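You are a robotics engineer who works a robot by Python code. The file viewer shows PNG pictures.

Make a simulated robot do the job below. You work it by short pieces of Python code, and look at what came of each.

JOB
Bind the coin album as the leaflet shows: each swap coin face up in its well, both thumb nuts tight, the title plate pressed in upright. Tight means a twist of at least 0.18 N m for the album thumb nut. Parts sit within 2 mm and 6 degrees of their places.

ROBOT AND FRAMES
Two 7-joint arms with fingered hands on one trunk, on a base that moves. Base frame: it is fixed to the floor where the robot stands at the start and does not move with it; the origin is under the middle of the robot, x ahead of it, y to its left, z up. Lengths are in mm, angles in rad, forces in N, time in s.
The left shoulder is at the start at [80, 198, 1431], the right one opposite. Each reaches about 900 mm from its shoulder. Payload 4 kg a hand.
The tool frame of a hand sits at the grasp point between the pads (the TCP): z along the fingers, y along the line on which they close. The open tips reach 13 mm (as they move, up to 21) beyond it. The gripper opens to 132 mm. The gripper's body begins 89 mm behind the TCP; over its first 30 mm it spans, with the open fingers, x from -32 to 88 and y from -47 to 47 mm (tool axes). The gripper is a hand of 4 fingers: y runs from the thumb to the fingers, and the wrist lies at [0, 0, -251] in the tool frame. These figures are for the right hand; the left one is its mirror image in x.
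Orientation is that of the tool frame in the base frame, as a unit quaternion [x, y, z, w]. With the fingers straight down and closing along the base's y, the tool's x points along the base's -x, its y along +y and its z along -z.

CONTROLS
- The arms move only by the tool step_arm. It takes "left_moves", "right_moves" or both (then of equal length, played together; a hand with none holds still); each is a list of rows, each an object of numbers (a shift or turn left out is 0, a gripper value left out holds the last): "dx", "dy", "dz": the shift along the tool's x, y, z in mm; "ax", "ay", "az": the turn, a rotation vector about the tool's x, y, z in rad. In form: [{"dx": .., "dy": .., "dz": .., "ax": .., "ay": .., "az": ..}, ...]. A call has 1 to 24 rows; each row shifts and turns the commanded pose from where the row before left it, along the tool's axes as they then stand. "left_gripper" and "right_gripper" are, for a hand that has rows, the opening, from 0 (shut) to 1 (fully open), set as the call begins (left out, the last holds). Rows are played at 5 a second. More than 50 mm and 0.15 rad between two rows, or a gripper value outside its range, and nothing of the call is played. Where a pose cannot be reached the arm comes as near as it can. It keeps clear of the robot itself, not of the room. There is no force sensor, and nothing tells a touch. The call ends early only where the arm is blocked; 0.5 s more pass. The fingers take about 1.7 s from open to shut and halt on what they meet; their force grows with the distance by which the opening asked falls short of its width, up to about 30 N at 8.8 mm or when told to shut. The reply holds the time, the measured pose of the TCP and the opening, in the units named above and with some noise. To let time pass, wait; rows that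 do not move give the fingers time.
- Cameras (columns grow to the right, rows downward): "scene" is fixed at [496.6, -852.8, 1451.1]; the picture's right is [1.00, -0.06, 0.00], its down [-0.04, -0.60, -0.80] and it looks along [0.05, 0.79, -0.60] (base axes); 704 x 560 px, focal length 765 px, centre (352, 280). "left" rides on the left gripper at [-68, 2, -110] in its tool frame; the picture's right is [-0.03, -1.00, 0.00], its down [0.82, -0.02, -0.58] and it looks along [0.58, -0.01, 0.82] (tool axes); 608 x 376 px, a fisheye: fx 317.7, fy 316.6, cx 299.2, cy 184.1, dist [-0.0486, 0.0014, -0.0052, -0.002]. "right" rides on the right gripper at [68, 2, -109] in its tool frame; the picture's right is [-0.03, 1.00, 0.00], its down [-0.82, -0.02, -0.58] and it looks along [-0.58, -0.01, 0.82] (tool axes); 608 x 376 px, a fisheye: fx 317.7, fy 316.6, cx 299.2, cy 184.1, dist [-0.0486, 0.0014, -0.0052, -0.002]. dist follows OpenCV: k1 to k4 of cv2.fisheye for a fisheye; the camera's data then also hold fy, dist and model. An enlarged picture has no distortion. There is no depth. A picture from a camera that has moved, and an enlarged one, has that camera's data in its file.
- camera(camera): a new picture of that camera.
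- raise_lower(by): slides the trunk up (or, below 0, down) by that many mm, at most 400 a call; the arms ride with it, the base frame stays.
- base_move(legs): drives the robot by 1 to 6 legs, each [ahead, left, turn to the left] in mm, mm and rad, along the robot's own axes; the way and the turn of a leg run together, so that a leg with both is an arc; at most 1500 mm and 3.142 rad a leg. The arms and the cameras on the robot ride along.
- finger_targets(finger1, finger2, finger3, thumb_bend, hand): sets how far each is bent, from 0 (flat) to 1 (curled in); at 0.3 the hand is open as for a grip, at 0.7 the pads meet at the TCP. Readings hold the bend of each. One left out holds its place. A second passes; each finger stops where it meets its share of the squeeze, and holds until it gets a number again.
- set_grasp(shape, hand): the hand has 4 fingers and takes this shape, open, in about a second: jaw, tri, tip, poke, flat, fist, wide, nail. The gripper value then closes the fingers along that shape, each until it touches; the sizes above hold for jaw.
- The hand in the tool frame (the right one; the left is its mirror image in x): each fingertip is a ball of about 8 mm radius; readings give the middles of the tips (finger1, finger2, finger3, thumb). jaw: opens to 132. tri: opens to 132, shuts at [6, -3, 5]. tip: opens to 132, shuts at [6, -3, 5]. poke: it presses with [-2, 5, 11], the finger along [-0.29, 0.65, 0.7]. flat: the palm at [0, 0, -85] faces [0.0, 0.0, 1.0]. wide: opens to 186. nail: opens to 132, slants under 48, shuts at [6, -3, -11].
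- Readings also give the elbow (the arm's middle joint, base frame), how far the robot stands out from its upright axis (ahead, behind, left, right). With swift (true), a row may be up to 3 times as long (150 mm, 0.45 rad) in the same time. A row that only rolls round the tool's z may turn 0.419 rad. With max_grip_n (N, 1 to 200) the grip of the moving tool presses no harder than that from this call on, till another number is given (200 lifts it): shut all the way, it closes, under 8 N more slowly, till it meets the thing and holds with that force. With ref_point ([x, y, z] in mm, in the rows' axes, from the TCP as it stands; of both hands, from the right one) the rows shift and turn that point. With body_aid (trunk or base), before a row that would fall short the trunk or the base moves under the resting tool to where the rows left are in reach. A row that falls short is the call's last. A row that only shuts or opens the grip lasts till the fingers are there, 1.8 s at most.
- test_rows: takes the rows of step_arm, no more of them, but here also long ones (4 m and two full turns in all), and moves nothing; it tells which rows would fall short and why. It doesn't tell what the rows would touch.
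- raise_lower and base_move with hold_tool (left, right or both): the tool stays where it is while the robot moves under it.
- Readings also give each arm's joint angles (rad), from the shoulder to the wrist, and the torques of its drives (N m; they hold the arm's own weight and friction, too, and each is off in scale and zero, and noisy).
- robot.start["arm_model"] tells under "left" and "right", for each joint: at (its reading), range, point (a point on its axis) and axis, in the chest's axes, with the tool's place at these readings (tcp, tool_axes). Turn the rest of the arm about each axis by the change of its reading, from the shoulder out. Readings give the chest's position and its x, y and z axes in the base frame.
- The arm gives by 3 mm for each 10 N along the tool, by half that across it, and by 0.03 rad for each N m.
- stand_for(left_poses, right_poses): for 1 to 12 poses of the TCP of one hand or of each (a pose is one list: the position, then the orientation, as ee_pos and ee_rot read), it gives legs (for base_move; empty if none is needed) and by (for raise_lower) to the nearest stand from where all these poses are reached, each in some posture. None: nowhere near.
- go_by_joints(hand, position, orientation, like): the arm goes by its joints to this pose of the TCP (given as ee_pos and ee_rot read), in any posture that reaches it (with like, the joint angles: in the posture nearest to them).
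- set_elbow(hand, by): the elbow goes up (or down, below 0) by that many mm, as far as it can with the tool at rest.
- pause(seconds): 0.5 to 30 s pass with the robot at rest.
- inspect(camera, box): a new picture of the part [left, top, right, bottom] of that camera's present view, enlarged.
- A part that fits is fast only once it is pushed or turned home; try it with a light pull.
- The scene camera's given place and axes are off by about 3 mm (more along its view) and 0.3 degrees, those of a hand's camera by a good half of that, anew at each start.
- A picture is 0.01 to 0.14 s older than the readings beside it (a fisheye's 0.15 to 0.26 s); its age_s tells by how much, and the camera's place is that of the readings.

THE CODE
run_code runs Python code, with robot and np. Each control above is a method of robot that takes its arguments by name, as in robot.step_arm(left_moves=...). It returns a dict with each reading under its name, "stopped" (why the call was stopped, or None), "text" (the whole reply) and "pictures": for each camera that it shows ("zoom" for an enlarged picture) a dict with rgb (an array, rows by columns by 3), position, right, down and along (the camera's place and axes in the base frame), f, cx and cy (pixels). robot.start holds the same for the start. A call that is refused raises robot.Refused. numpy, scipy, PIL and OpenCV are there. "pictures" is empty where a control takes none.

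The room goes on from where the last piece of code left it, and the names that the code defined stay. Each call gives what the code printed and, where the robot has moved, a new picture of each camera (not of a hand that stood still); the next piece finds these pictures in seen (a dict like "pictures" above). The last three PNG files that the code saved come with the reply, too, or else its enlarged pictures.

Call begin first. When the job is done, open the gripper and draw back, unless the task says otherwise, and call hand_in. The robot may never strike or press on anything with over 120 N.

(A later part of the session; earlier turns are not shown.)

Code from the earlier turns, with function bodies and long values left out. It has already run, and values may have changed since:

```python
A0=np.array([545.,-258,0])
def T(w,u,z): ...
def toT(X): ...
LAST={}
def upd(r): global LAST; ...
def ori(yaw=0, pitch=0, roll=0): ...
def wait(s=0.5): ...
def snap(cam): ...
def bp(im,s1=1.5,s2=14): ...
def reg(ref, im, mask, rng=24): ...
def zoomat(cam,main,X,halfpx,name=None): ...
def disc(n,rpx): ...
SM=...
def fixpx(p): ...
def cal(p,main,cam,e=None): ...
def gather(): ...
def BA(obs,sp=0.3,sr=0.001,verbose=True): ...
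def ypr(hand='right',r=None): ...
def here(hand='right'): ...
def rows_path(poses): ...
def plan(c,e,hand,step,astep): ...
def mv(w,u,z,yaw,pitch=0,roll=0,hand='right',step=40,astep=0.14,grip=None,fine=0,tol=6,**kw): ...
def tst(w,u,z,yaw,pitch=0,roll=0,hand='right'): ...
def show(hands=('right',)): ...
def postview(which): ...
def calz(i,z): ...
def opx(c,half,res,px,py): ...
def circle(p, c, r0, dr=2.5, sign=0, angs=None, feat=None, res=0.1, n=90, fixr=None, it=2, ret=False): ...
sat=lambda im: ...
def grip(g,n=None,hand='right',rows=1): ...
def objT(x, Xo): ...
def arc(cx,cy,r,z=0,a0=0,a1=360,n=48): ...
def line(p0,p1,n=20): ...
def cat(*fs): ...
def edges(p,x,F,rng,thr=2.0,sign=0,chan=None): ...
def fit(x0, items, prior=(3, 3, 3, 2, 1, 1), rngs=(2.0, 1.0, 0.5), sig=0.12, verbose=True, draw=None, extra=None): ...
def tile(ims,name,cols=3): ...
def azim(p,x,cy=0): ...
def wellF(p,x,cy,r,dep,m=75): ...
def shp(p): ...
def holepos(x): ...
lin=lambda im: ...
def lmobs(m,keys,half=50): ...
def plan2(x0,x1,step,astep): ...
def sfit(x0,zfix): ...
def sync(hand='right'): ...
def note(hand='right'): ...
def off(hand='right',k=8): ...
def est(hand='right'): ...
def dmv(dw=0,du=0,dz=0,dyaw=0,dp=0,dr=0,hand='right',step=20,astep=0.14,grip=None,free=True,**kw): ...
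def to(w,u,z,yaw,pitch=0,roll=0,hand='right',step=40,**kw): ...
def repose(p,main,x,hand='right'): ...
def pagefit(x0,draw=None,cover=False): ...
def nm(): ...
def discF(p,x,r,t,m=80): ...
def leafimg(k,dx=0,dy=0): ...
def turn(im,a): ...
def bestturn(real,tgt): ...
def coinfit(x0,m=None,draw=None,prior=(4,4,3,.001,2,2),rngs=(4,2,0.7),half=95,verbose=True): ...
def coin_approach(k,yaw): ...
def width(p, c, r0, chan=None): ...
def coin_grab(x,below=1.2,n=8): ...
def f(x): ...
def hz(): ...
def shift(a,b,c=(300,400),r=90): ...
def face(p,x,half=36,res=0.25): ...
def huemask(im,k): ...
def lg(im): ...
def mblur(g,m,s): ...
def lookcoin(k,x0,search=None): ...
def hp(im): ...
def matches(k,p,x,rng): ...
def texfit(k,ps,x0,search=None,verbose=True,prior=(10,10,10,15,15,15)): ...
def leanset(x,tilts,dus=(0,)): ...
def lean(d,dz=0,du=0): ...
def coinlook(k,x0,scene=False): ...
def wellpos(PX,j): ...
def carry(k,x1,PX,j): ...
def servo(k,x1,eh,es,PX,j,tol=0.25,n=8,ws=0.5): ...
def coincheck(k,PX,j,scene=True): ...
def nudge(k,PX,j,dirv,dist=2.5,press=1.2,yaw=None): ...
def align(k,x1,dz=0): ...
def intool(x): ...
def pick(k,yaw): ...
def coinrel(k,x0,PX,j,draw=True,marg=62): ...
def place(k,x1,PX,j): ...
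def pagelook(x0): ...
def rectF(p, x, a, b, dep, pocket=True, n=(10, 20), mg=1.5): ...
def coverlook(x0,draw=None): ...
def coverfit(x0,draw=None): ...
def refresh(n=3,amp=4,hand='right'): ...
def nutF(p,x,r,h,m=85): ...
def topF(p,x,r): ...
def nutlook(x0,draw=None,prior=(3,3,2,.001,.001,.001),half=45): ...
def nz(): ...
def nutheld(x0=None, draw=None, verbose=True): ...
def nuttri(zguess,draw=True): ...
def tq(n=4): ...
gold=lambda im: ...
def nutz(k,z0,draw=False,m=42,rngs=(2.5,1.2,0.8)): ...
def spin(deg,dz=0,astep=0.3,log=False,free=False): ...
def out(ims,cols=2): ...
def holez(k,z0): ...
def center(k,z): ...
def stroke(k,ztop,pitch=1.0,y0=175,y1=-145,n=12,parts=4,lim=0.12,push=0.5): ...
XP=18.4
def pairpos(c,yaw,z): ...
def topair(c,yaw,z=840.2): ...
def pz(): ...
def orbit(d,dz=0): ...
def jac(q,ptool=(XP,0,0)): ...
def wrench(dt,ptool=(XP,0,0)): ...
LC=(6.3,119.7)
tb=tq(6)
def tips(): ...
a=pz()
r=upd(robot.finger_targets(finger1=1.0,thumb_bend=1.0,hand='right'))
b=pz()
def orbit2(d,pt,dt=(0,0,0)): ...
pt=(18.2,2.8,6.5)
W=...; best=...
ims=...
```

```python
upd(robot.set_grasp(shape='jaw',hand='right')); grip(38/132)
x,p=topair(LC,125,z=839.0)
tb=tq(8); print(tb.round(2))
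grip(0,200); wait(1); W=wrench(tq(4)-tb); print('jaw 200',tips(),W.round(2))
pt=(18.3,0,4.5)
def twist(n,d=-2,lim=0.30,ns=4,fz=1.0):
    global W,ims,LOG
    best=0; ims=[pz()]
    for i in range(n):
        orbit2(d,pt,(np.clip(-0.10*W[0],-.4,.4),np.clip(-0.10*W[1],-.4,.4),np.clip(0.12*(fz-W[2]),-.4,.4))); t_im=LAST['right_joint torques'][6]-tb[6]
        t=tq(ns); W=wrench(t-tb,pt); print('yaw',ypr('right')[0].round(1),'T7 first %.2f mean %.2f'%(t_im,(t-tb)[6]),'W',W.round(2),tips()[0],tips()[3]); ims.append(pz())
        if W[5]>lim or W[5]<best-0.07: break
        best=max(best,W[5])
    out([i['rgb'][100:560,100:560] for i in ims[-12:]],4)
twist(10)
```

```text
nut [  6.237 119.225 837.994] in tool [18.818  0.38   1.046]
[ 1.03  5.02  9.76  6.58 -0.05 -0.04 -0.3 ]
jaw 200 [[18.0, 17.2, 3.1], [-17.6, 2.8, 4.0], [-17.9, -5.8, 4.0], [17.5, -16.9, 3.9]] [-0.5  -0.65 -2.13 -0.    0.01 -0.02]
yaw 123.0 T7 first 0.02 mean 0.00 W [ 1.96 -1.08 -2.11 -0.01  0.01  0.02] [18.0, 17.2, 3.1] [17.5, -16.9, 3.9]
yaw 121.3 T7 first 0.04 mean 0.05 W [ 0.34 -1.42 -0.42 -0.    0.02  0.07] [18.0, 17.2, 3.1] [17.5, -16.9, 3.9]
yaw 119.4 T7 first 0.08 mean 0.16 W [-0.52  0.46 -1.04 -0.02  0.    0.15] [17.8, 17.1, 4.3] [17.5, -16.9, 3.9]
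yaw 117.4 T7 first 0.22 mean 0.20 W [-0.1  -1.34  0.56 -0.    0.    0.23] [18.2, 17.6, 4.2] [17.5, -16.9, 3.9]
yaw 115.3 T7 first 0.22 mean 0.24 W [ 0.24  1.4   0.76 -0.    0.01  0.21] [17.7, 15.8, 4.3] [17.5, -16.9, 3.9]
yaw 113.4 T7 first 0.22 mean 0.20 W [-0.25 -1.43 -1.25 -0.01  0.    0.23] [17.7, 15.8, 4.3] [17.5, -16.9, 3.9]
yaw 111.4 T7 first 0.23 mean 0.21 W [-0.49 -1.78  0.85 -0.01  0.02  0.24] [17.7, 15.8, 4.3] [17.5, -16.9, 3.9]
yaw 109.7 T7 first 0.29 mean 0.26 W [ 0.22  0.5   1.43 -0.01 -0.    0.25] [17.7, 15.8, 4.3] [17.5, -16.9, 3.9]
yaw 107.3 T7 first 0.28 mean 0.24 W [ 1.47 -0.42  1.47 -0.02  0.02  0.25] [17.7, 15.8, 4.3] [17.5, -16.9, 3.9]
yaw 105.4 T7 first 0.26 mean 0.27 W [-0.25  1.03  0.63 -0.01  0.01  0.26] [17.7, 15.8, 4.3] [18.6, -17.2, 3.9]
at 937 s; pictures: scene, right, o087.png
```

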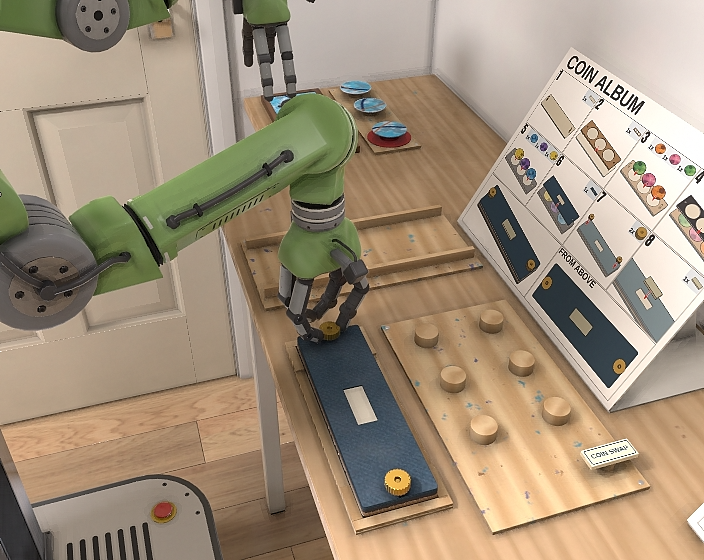

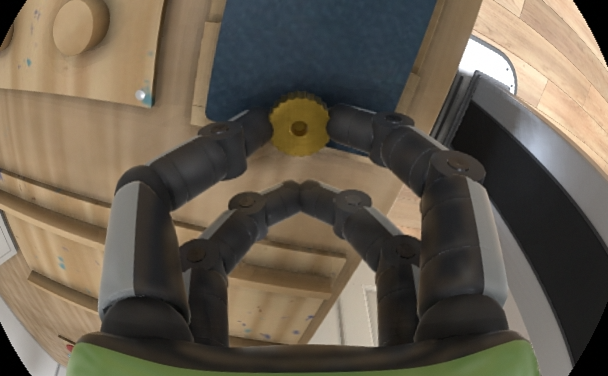

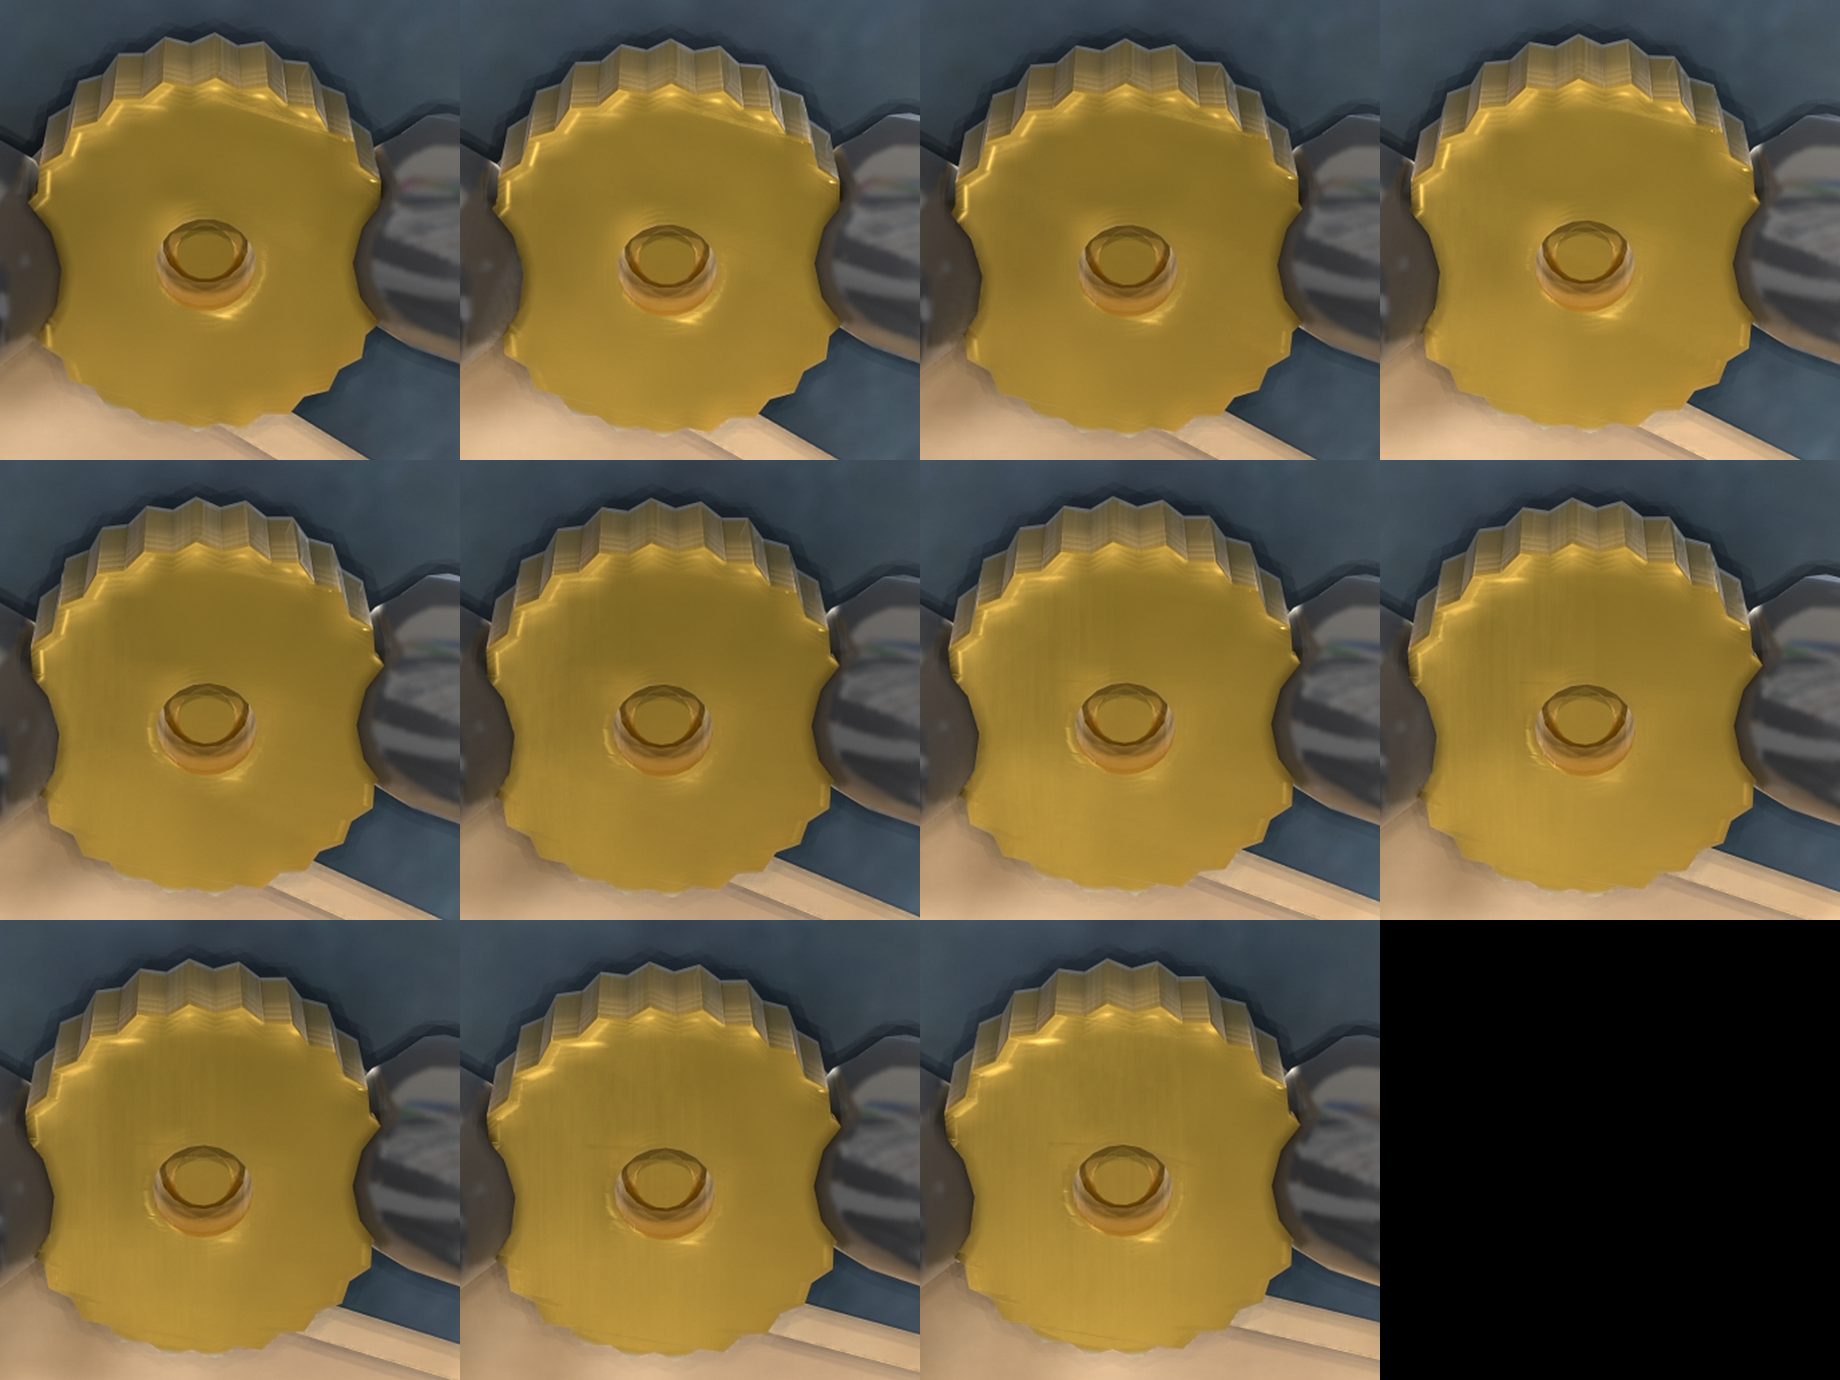

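```python
t=tq(10); print('held',(t-tb).round(3),wrench(t-tb,pt).round(3))
grip(40/132); wait(1); t2=tq(8); print('open',(t2-tb).round(3),'held-open',wrench(t-t2,pt).round(3))
dmv(0,0,880-est()[2],step=8)
RC=(4.0,-119.5)
to(*pairpos(RC,125,880),125,step=30); wait()
x,p=nutlook([RC[0],RC[1],837.2],prior=(3,3,.3,.001,.001,.001),half=40)
RC=tuple(x[:2])
x,p=topair(RC,125,z=839.0)
tb=tq(8); print(tb.round(2)); show()
out([p,zoomat('scene',SM,T(4,-119,835),60)])
```

```text
held [ 0.093 -0.567 -0.694 -0.659 -0.042  0.358  0.269] [-0.243  0.869  0.984 -0.018  0.014  0.253]
open [-0.073  0.085 -0.409 -0.38  -0.024 -0.05  -0.018] held-open [-0.255  1.467 -0.389 -0.004  0.004  0.259]
nut [   4.655 -118.529  840.392] in tool [17.81  -1.162 39.193]
nut [   3.831 -120.457  838.3  ] in tool [19.456  1.599  0.357]
nut [   3.994 -121.166  838.441] in tool [19.528  0.749  0.205]
nut [   3.714 -121.575  838.214] in tool [18.948  0.529  0.212]
[ 1.05  5.4  10.02  6.07 -0.11 -0.08 -0.3 ]
right T [  -7.622 -105.969  838.3  ] ypr [125.067   0.039   0.108] w 38.2 q [ 0.476 -0.405  0.789  1.393  2.351  2.222 -1.874] tq [ 1.06  5.5   9.83  6.11 -0.13 -0.08 -0.31]
at 963 s; pictures: scene, right, o088.png
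```

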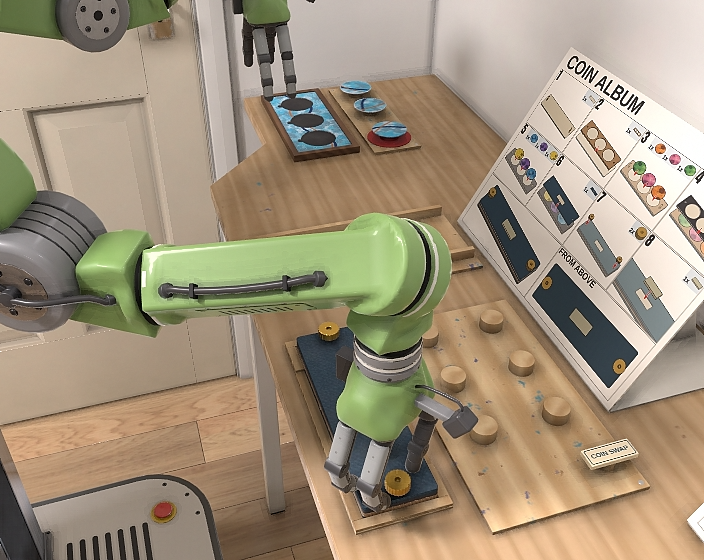

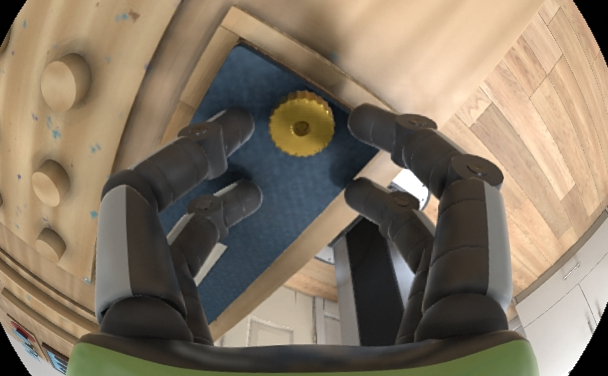

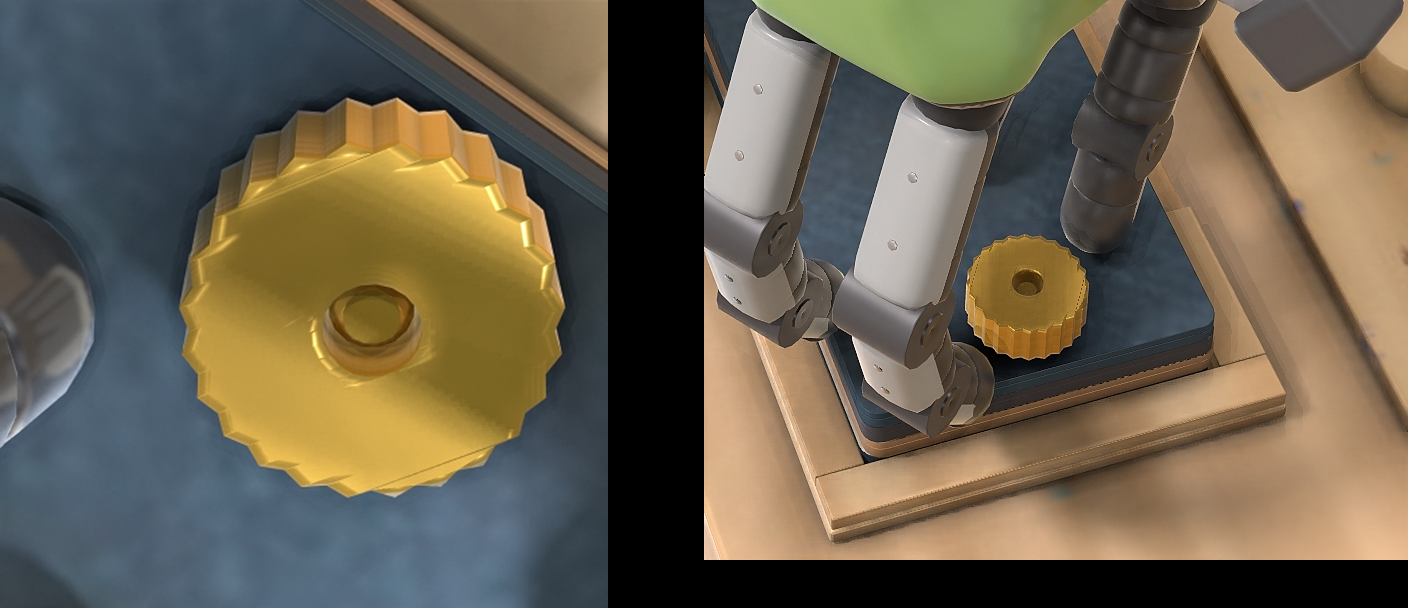

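```python
dmv(0,0,0.9,free=False); wait()
x,p=nutlook([RC[0],RC[1]-2,837.2],prior=(3,3,.3,.001,.001,.001),half=50)
tb=tq(8); print(tb.round(2))
grip(0,200); wait(1); W=wrench(tq(4)-tb); print('jaw 200',tips(),W.round(2))
twist(11,d=-2.5,lim=0.265,fz=0.5)
```

```text
nut [   3.482 -121.801  838.737] in tool [18.612  0.261  0.445]
[ 1.03  5.4   9.98  6.1  -0.13 -0.07 -0.31]
jaw 200 [[17.6, 14.0, 4.7], [-17.9, 3.2, 2.4], [-17.9, -2.3, 1.9], [18.1, -14.1, 4.0]] [ 0.39  0.61 -3.13 -0.    0.    0.04]
yaw 122.6 T7 first 0.06 mean 0.09 W [ 1.03 -0.68 -2.9  -0.01 -0.    0.1 ] [17.6, 14.0, 4.7] [18.1, -14.1, 4.0]
yaw 120.4 T7 first 0.12 mean 0.14 W [ 0.75 -0.33 -1.26  0.01 -0.    0.14] [17.6, 14.0, 4.7] [18.1, -14.1, 4.0]
yaw 117.6 T7 first 0.10 mean 0.12 W [ 0.59  0.82  1.68  0.   -0.02  0.11] [17.6, 14.0, 4.7] [17.8, -12.6, 4.0]
yaw 115.1 T7 first 0.00 mean 0.03 W [ 0.13  0.23  1.15 -0.01 -0.01  0.03] [17.9, 13.3, 4.2] [18.2, -13.5, 4.1]
at 984 s; pictures: scene, right, o089.png
```

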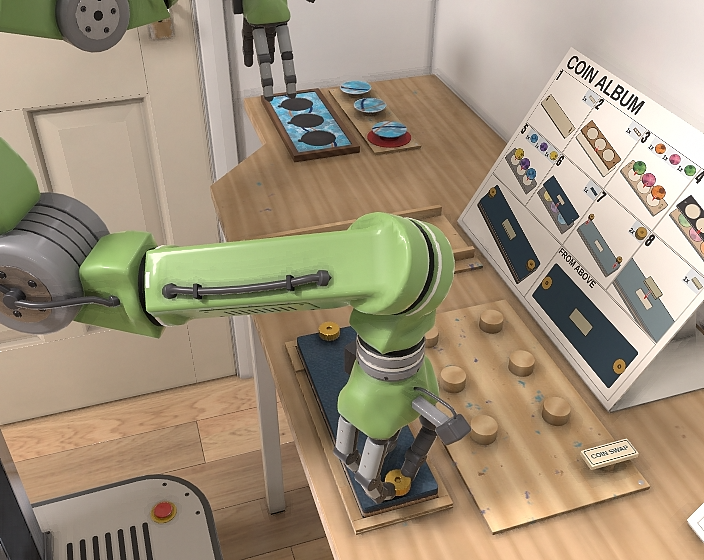

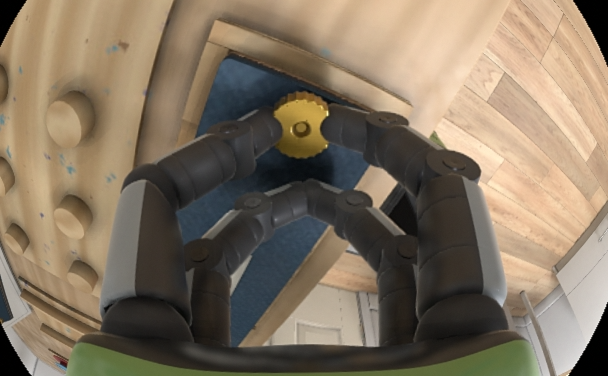

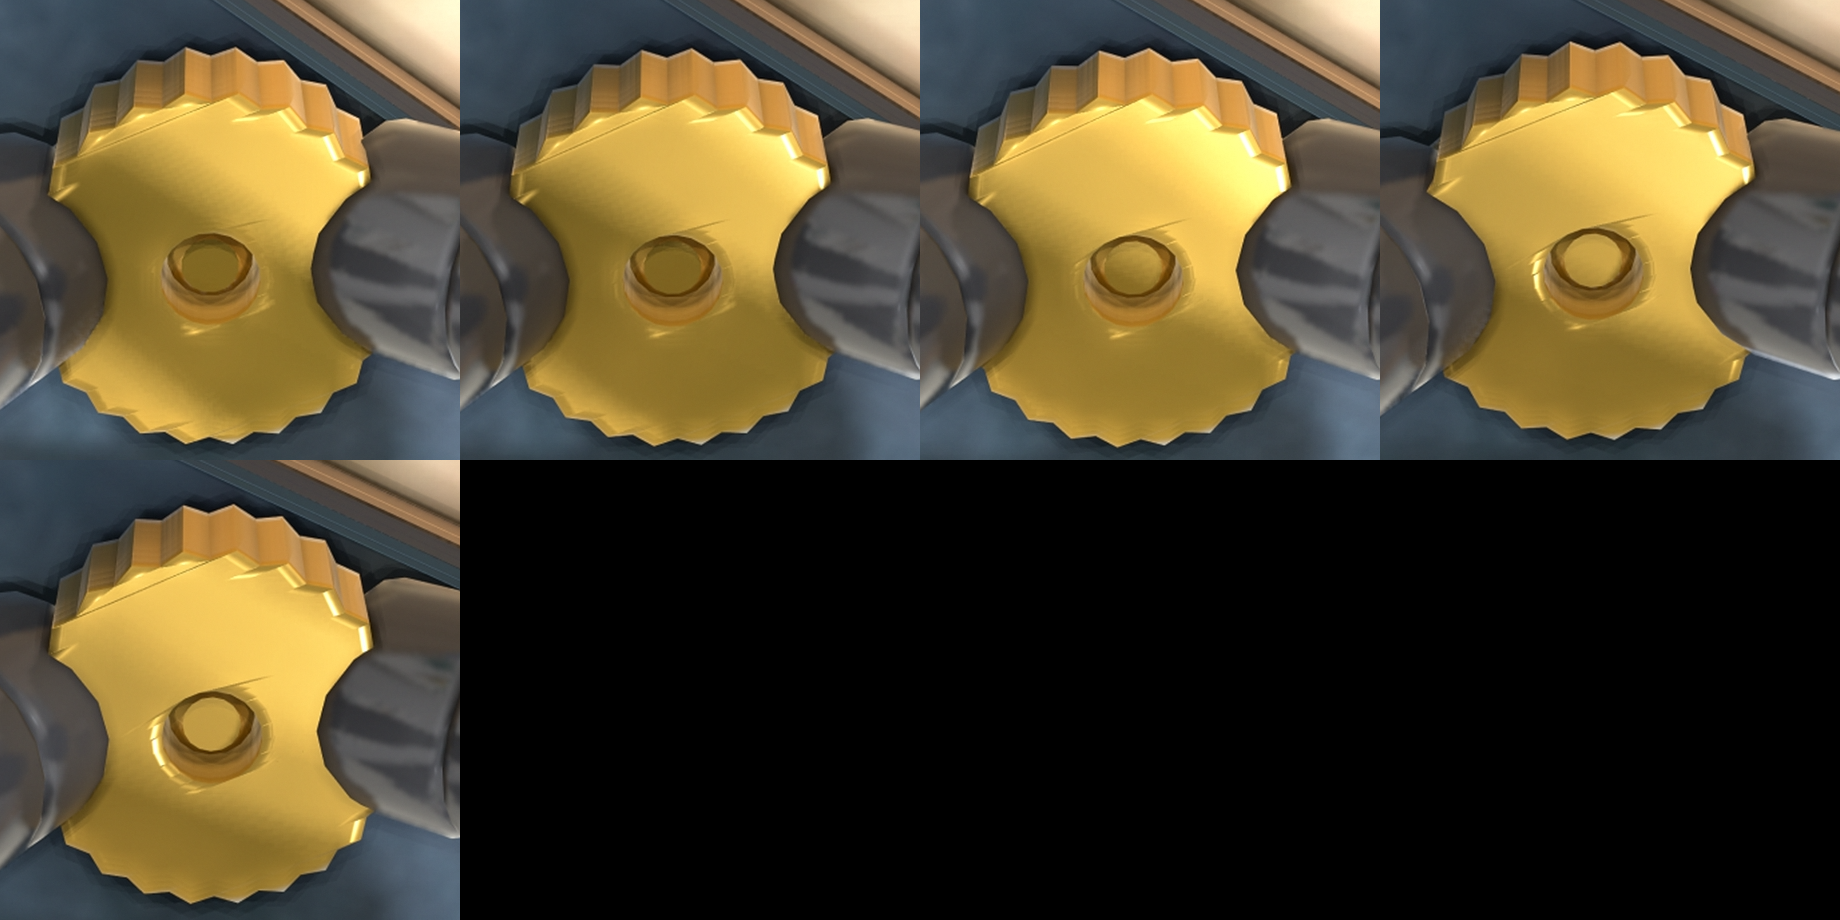

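```python
def twist(n,d=-2,lim=0.30,ns=4,fz=1.0,drop=0.07):
    global W,ims,LOG
    best=0; ims=[pz()]
    for i in range(n):
        orbit2(d,pt,(np.clip(-0.10*W[0],-.4,.4),np.clip(-0.10*W[1],-.4,.4),np.clip(0.12*(fz-W[2]),-.4,.4))); t_im=LAST['right_joint torques'][6]-tb[6]
        t=tq(ns); W=wrench(t-tb,pt); print('yaw',ypr('right')[0].round(1),'T7 first %.2f mean %.2f'%(t_im,(t-tb)[6]),'W',W.round(2),tips()[0],tips()[3]); ims.append(pz())
        if W[5]>lim or W[5]<best-drop: break
        best=max(best,W[5])
    out([i['rgb'][100:560,100:560] for i in ims[-12:]],4)
twist(11,d=-2.5,lim=0.265,fz=0.0,drop=0.12)
```

```text
yaw 112.7 T7 first 0.14 mean 0.09 W [ 0.59 -0.93 -2.43 -0.   -0.    0.11] [17.9, 13.3, 4.2] [18.1, -13.5, 3.7]
yaw 110.5 T7 first 0.17 mean 0.16 W [-0.91  1.29 -2.87 -0.   -0.    0.14] [17.9, 13.3, 4.2] [17.0, -13.8, 3.4]
yaw 107.7 T7 first 0.18 mean 0.21 W [ 0.62  1.53 -2.56 -0.01 -0.    0.18] [17.9, 13.3, 4.2] [17.0, -13.8, 3.4]
yaw 105.4 T7 first 0.24 mean 0.22 W [-1.22  0.78 -2.41 -0.   -0.01  0.21] [17.9, 13.3, 4.2] [17.0, -13.8, 3.4]
yaw 102.8 T7 first 0.15 mean 0.16 W [-0.71  1.55  1.78 -0.01 -0.01  0.13] [18.0, 13.0, 4.0] [17.0, -13.8, 3.4]
yaw 100.4 T7 first 0.14 mean 0.10 W [-0.63 -0.09  0.93 -0.01 -0.02  0.1 ] [18.5, 14.0, 4.2] [17.0, -13.8, 3.4]
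yaw 97.8 T7 first 0.12 mean 0.15 W [-0.08 -0.23  0.91 -0.01 -0.03  0.15] [18.5, 14.0, 4.2] [17.0, -13.8, 3.4]
yaw 95.2 T7 first 0.09 mean 0.12 W [-0.26 -0.17  0.38 -0.01 -0.02  0.12] [18.5, 14.0, 4.2] [17.8, -14.3, 3.2]
yaw 92.7 T7 first 0.13 mean 0.08 W [-0.26 -1.02  0.81 -0.01 -0.03  0.1 ] [18.5, 14.0, 4.2] [18.3, -13.9, 3.9]
yaw 90.3 T7 first 0.20 mean 0.13 W [-0.24 -0.07  0.32 -0.   -0.03  0.13] [18.6, 13.8, 4.7] [17.8, -13.8, 3.8]
yaw 87.5 T7 first 0.08 mean 0.12 W [-0.   -0.2   0.23 -0.02 -0.03  0.12] [18.6, 13.8, 4.7] [18.5, -13.8, 3.5]
at 1018 s; pictures: scene, right, o090.png
```

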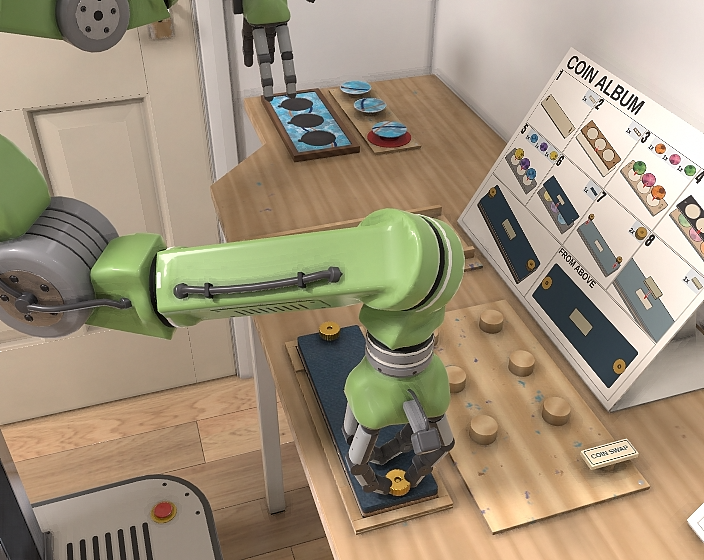

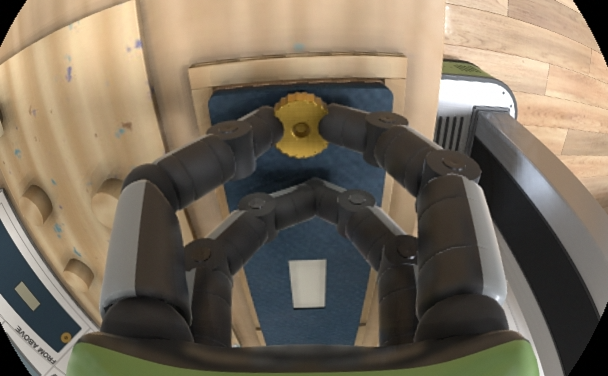

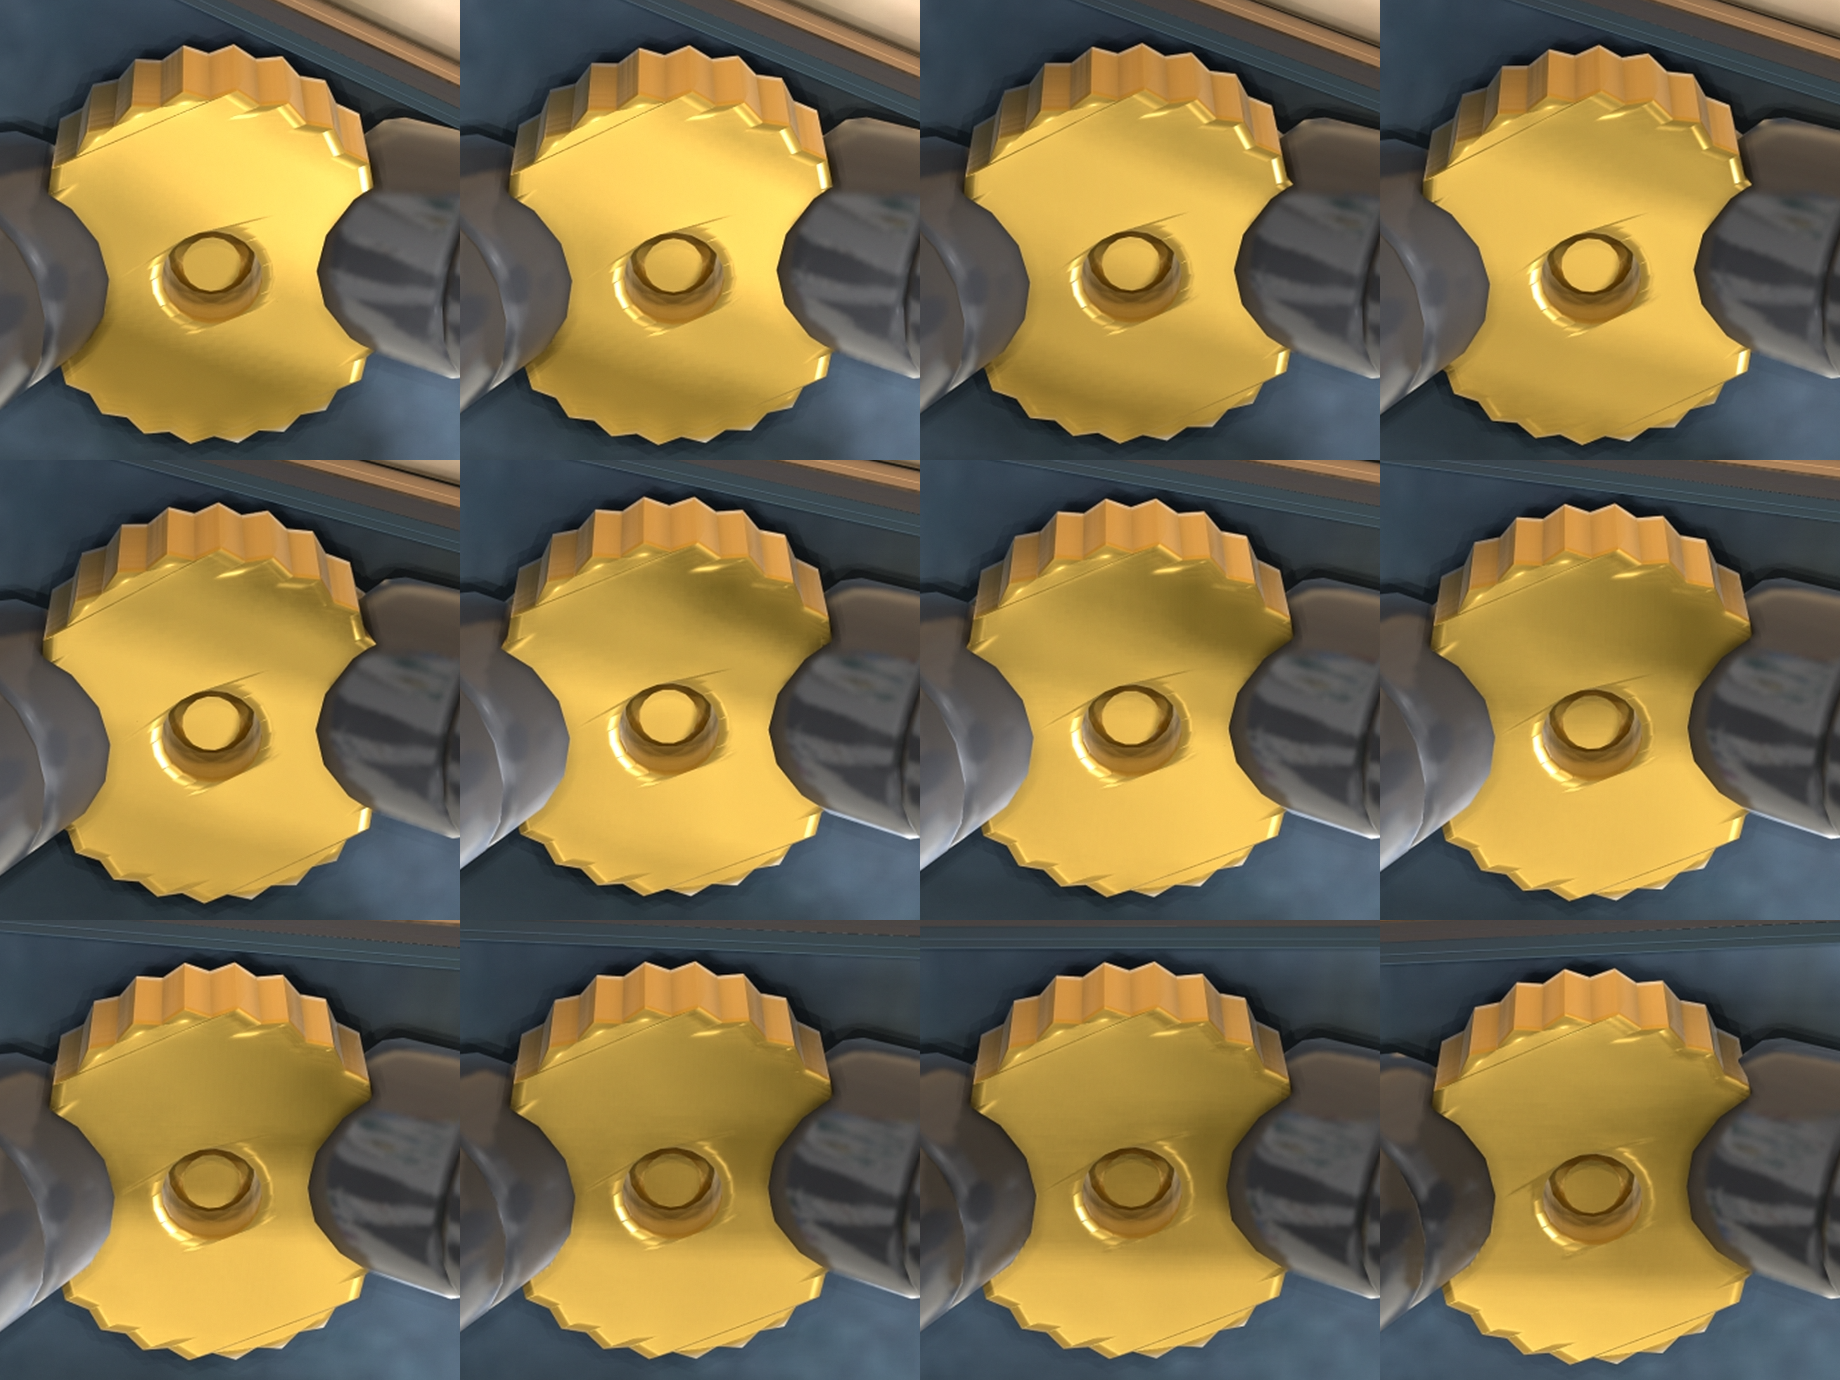

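```python
a=[]
for i in range(8):
    wait(0.5); a.append(np.r_[LAST['right_joint torques'][4:],np.array(LAST['right_fingertips'])[:,1]])
print(np.round(a,2))
grip(40/132,30); wait(1); t2=tq(6); print('open',(t2-tb).round(3))
hA=pz()
dmv(0,0,1.0,free=False)
for i in range(3): orbit2(10,pt)
wait()
for i in range(3):
    x,p=nutlook([RC[0],RC[1]-2,837.5],prior=(3,3,.3,.001,.001,.001),half=50); d=intool(x)-[XP,0,0]
    if np.abs(d[:2]).max()<0.5: break
    o=toT(A0+ori(*est()[3:]).apply([d[0],d[1],0]))*0.7; dmv(o[0],o[1],0); wait()
tb=tq(8); print(tb.round(2))
grip(0,30); wait(1); W=wrench(tq(4)-tb); print('jaw 30',tips(),W.round(2))
out([hA,pz()])
```

```text
[[ -0.17  -0.08  -0.2   13.8    4.5    0.8  -13.8 ]
 [ -0.17  -0.05  -0.16  13.1    4.5    0.8  -13.8 ]
 [ -0.14  -0.08  -0.21  13.1    4.5    0.8  -13.8 ]
 [ -0.24   0.    -0.24  13.1    4.5    0.8  -13.8 ]
 [ -0.28   0.07  -0.21  13.8    4.5    0.8  -13.8 ]
 [ -0.28   0.09  -0.25  13.8    4.5    0.7  -13.8 ]
 [ -0.22   0.09  -0.19  12.7    4.5    1.1  -13.8 ]
 [ -0.25  -0.06  -0.19  14.6    4.5    0.3  -13.8 ]]
open [-0.03   0.368 -0.717 -0.297  0.088 -0.03   0.025]
nut [   5.23  -121.652  837.897] in tool [19.284 -1.181  0.936]
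nut [   5.377 -121.13   837.519] in tool [18.365 -1.079  1.201]
nut [   4.861 -120.885  837.579] in tool [18.139 -0.34   1.006]
[ 0.96  6.13 10.55  6.63 -0.07 -0.08 -0.31]
jaw 30 [[18.5, 14.5, 3.8], [-17.0, 2.8, 4.4], [-18.0, -3.3, 4.0], [17.6, -16.9, 3.5]] [-0.21 -0.07 -1.1   0.01 -0.01  0.08]
at 1044 s; pictures: scene, right, o091.png
```

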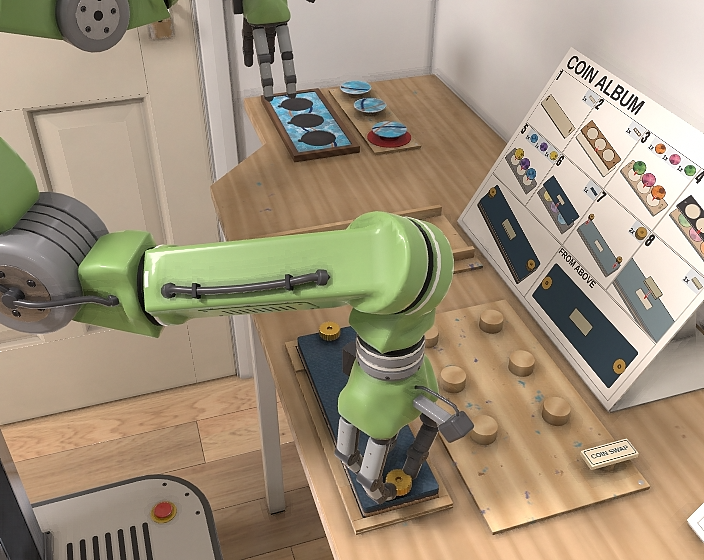

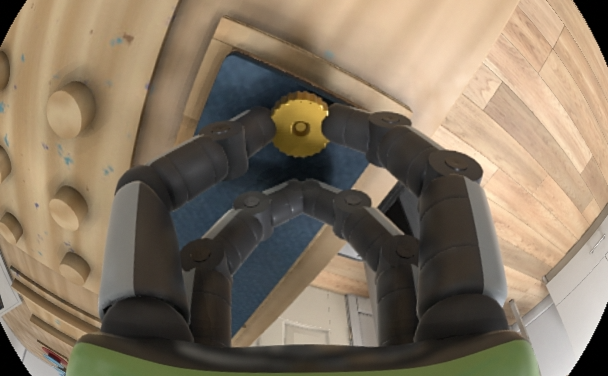

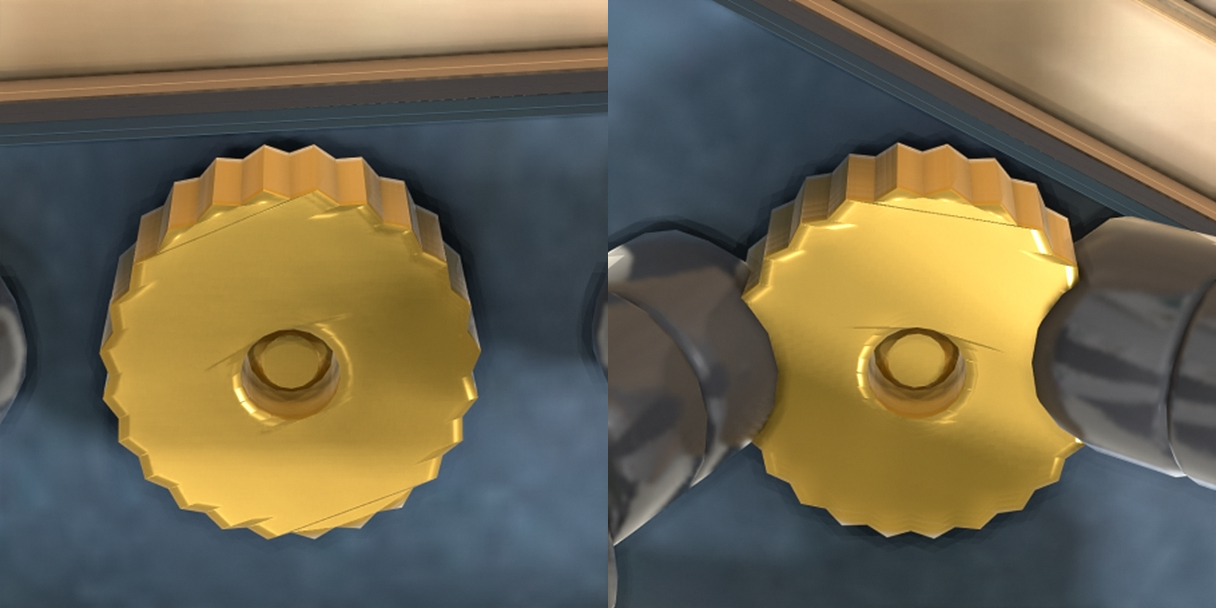

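```python
twist(10,d=-2,lim=0.27,fz=-0.5,drop=0.10)
```

```text
yaw 115.8 T7 first 0.17 mean 0.16 W [ 0.26 -0.56 -1.46  0.    0.    0.18] [18.5, 14.5, 3.8] [17.6, -16.9, 3.5]
yaw 113.8 T7 first 0.25 mean 0.19 W [-0.13 -1.09 -1.61  0.01 -0.    0.21] [18.5, 14.5, 3.8] [17.6, -16.9, 3.5]
yaw 111.9 T7 first 0.24 mean 0.21 W [ 0.13 -1.32 -1.24  0.   -0.    0.23] [18.5, 14.5, 3.8] [17.6, -16.9, 3.5]
yaw 110.0 T7 first 0.17 mean 0.22 W [-0.43 -1.28 -0.42  0.   -0.02  0.24] [18.5, 14.5, 3.8] [17.6, -16.9, 3.5]
yaw 107.8 T7 first 0.14 mean 0.21 W [ 0.24 -1.08  0.97 -0.   -0.01  0.23] [18.5, 14.5, 3.8] [17.6, -16.9, 3.5]
yaw 105.7 T7 first 0.15 mean 0.21 W [ 1.25 -0.12 -1.32  0.01 -0.03  0.21] [18.5, 14.5, 3.8] [17.6, -16.9, 3.5]
yaw 104.0 T7 first 0.25 mean 0.18 W [ 0.02 -2.53  1.18  0.   -0.02  0.23] [18.5, 14.5, 3.8] [17.6, -16.9, 3.5]
yaw 102.0 T7 first 0.15 mean 0.23 W [ 0.15 -1.52  1.38 -0.   -0.01  0.26] [18.5, 14.5, 3.8] [17.6, -16.9, 3.5]
yaw 99.8 T7 first 0.20 mean 0.23 W [-0.   -1.78  0.04 -0.01 -0.    0.26] [18.5, 14.5, 3.8] [17.6, -16.9, 3.5]
yaw 97.9 T7 first 0.20 mean 0.22 W [ 0.32 -1.81 -0.56 -0.01 -0.03  0.25] [18.5, 14.5, 3.8] [17.6, -16.9, 3.5]
at 1071 s; pictures: scene, right, o092.png
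```

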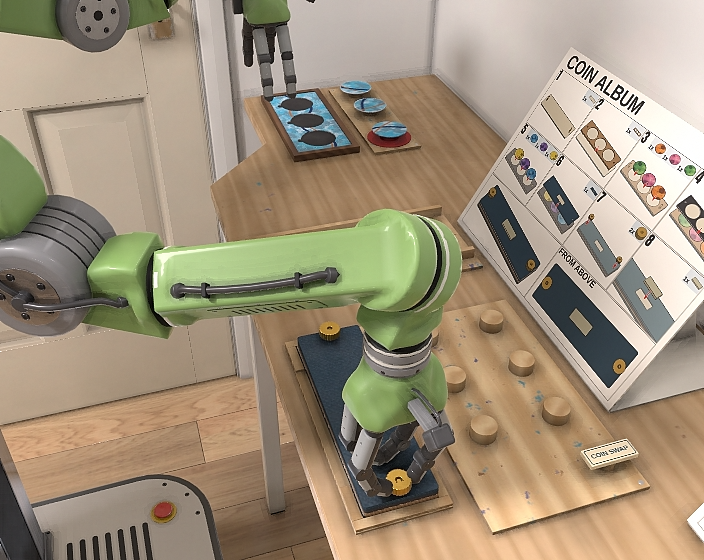

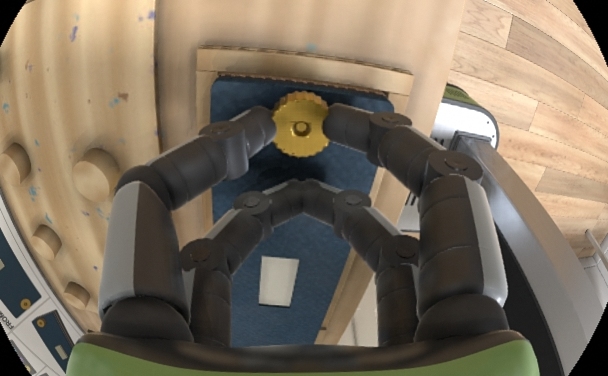

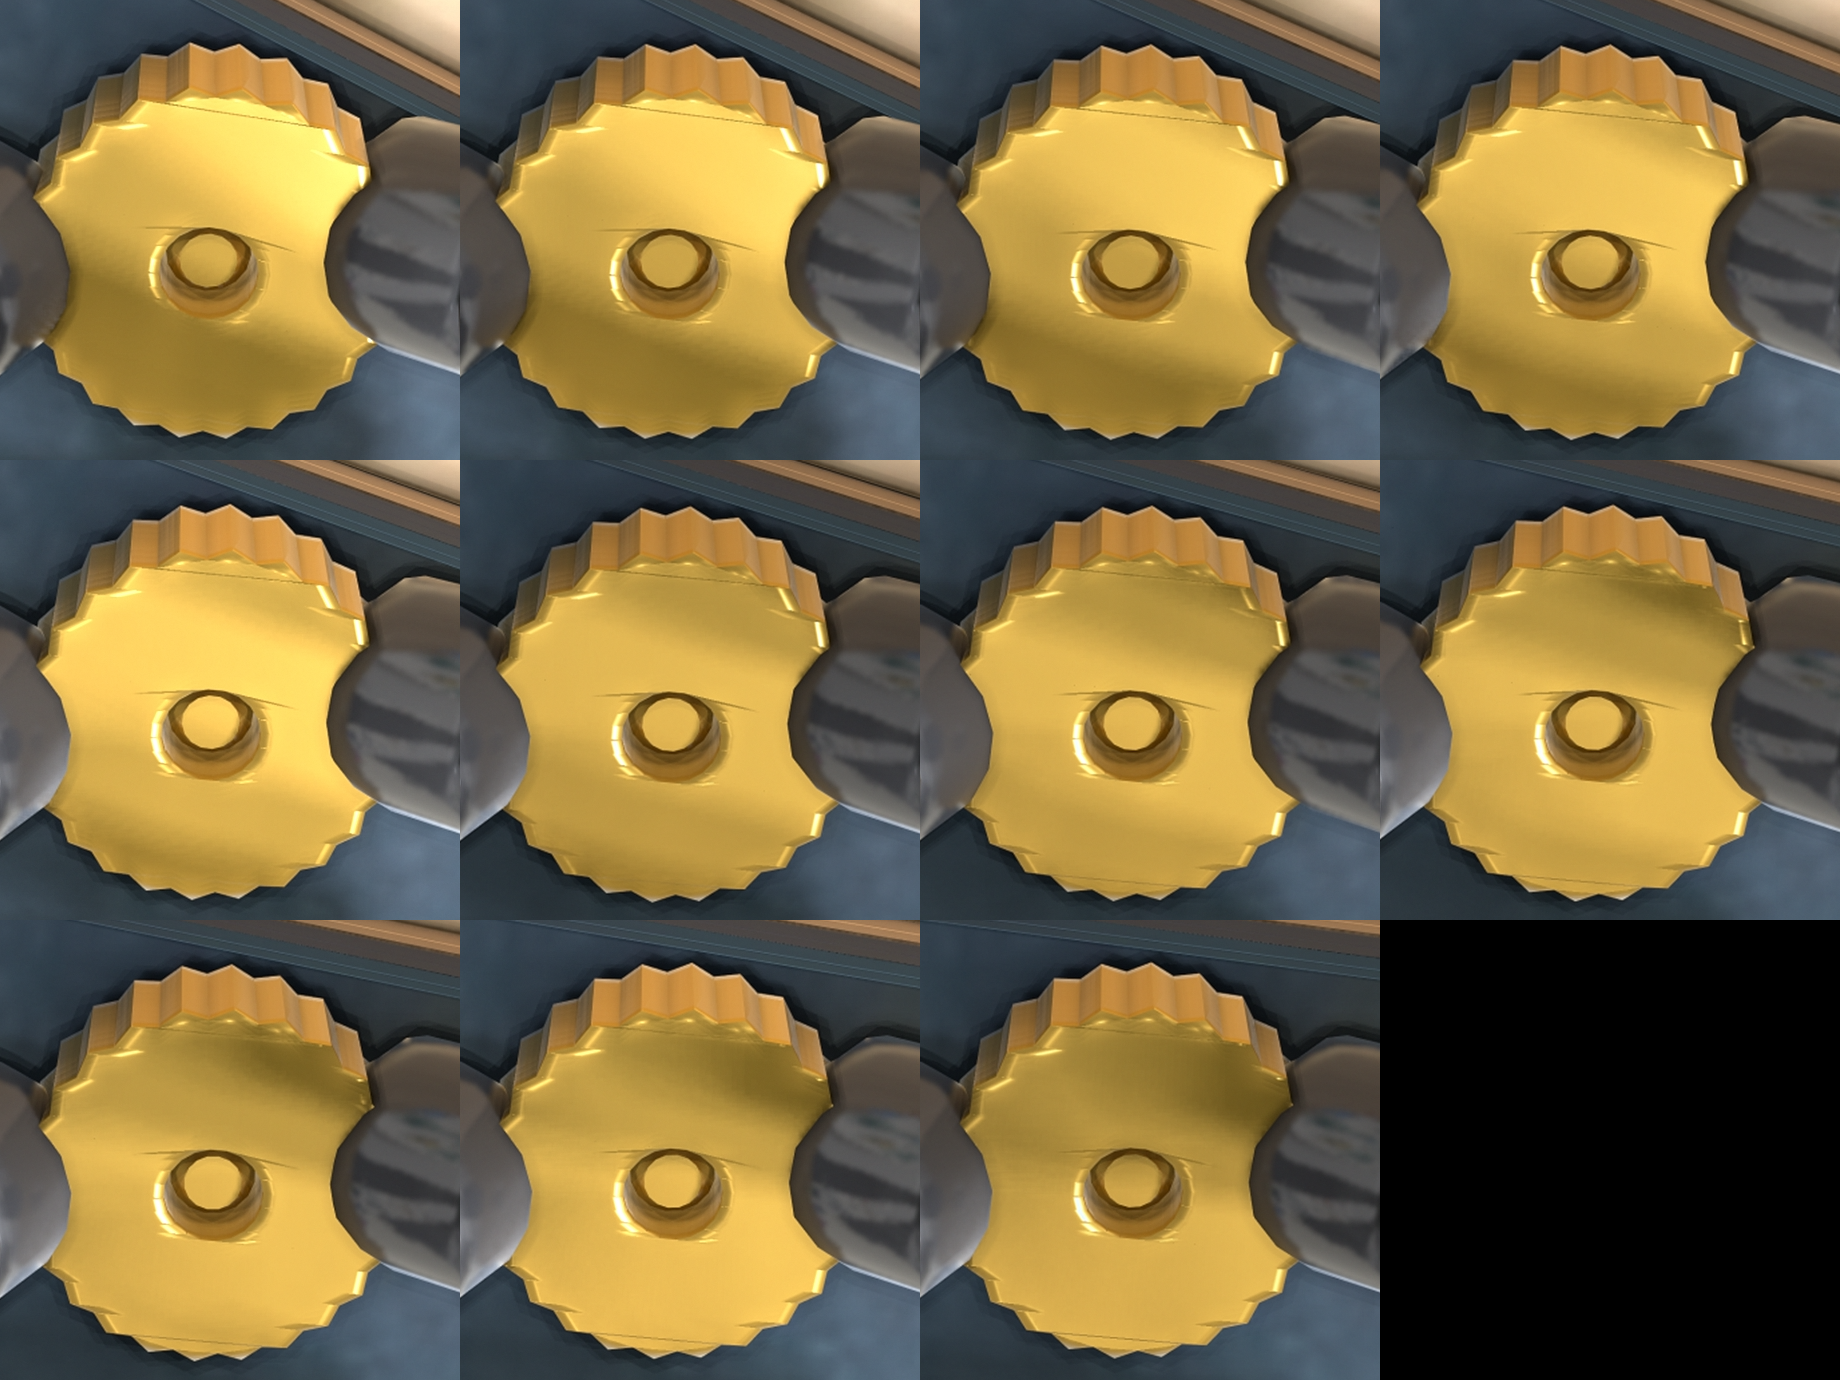

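```python
twist(4,d=-2,lim=0.29,fz=-0.8,drop=0.10)
zs=zoomat('scene',SM,T(4,-105,830),45)
t=tq(10); print('held',(t-tb).round(3),wrench(t-tb,pt).round(3))
hA=pz()
grip(40/132); wait(1); t2=tq(10); print('open',(t2-tb).round(3),'held-open',wrench(t-t2,pt).round(3))
hB=pz()
dmv(0,0,890-est()[2],step=8); wait()
out([zs,hA,hB],3)
```

```text
yaw 95.7 T7 first 0.27 mean 0.22 W [-0.18 -1.2   0.69 -0.01 -0.02  0.25] [18.5, 14.5, 3.8] [17.6, -16.9, 3.5]
yaw 93.8 T7 first 0.22 mean 0.24 W [ 0.15 -1.68 -1.37 -0.01 -0.02  0.27] [18.5, 14.5, 3.8] [17.6, -16.9, 3.5]
yaw 91.8 T7 first 0.22 mean 0.23 W [-0.71 -1.16 -1.06 -0.01 -0.02  0.26] [18.5, 14.5, 3.8] [17.6, -16.9, 3.5]
yaw 89.7 T7 first 0.25 mean 0.27 W [-0.42 -1.9  -0.87 -0.01 -0.01  0.31] [18.5, 14.5, 3.8] [17.6, -16.9, 3.5]
held [-0.072  1.416  0.742  0.532  0.138  0.114  0.245] [-0.267 -1.649 -1.062 -0.016 -0.01   0.276]
open [ 0.059  0.466  0.006 -0.115  0.003  0.045  0.02 ] held-open [-0.352 -1.322 -1.109 -0.     0.008  0.249]
at 1098 s; pictures: scene, right, o093.png, o094.png
```

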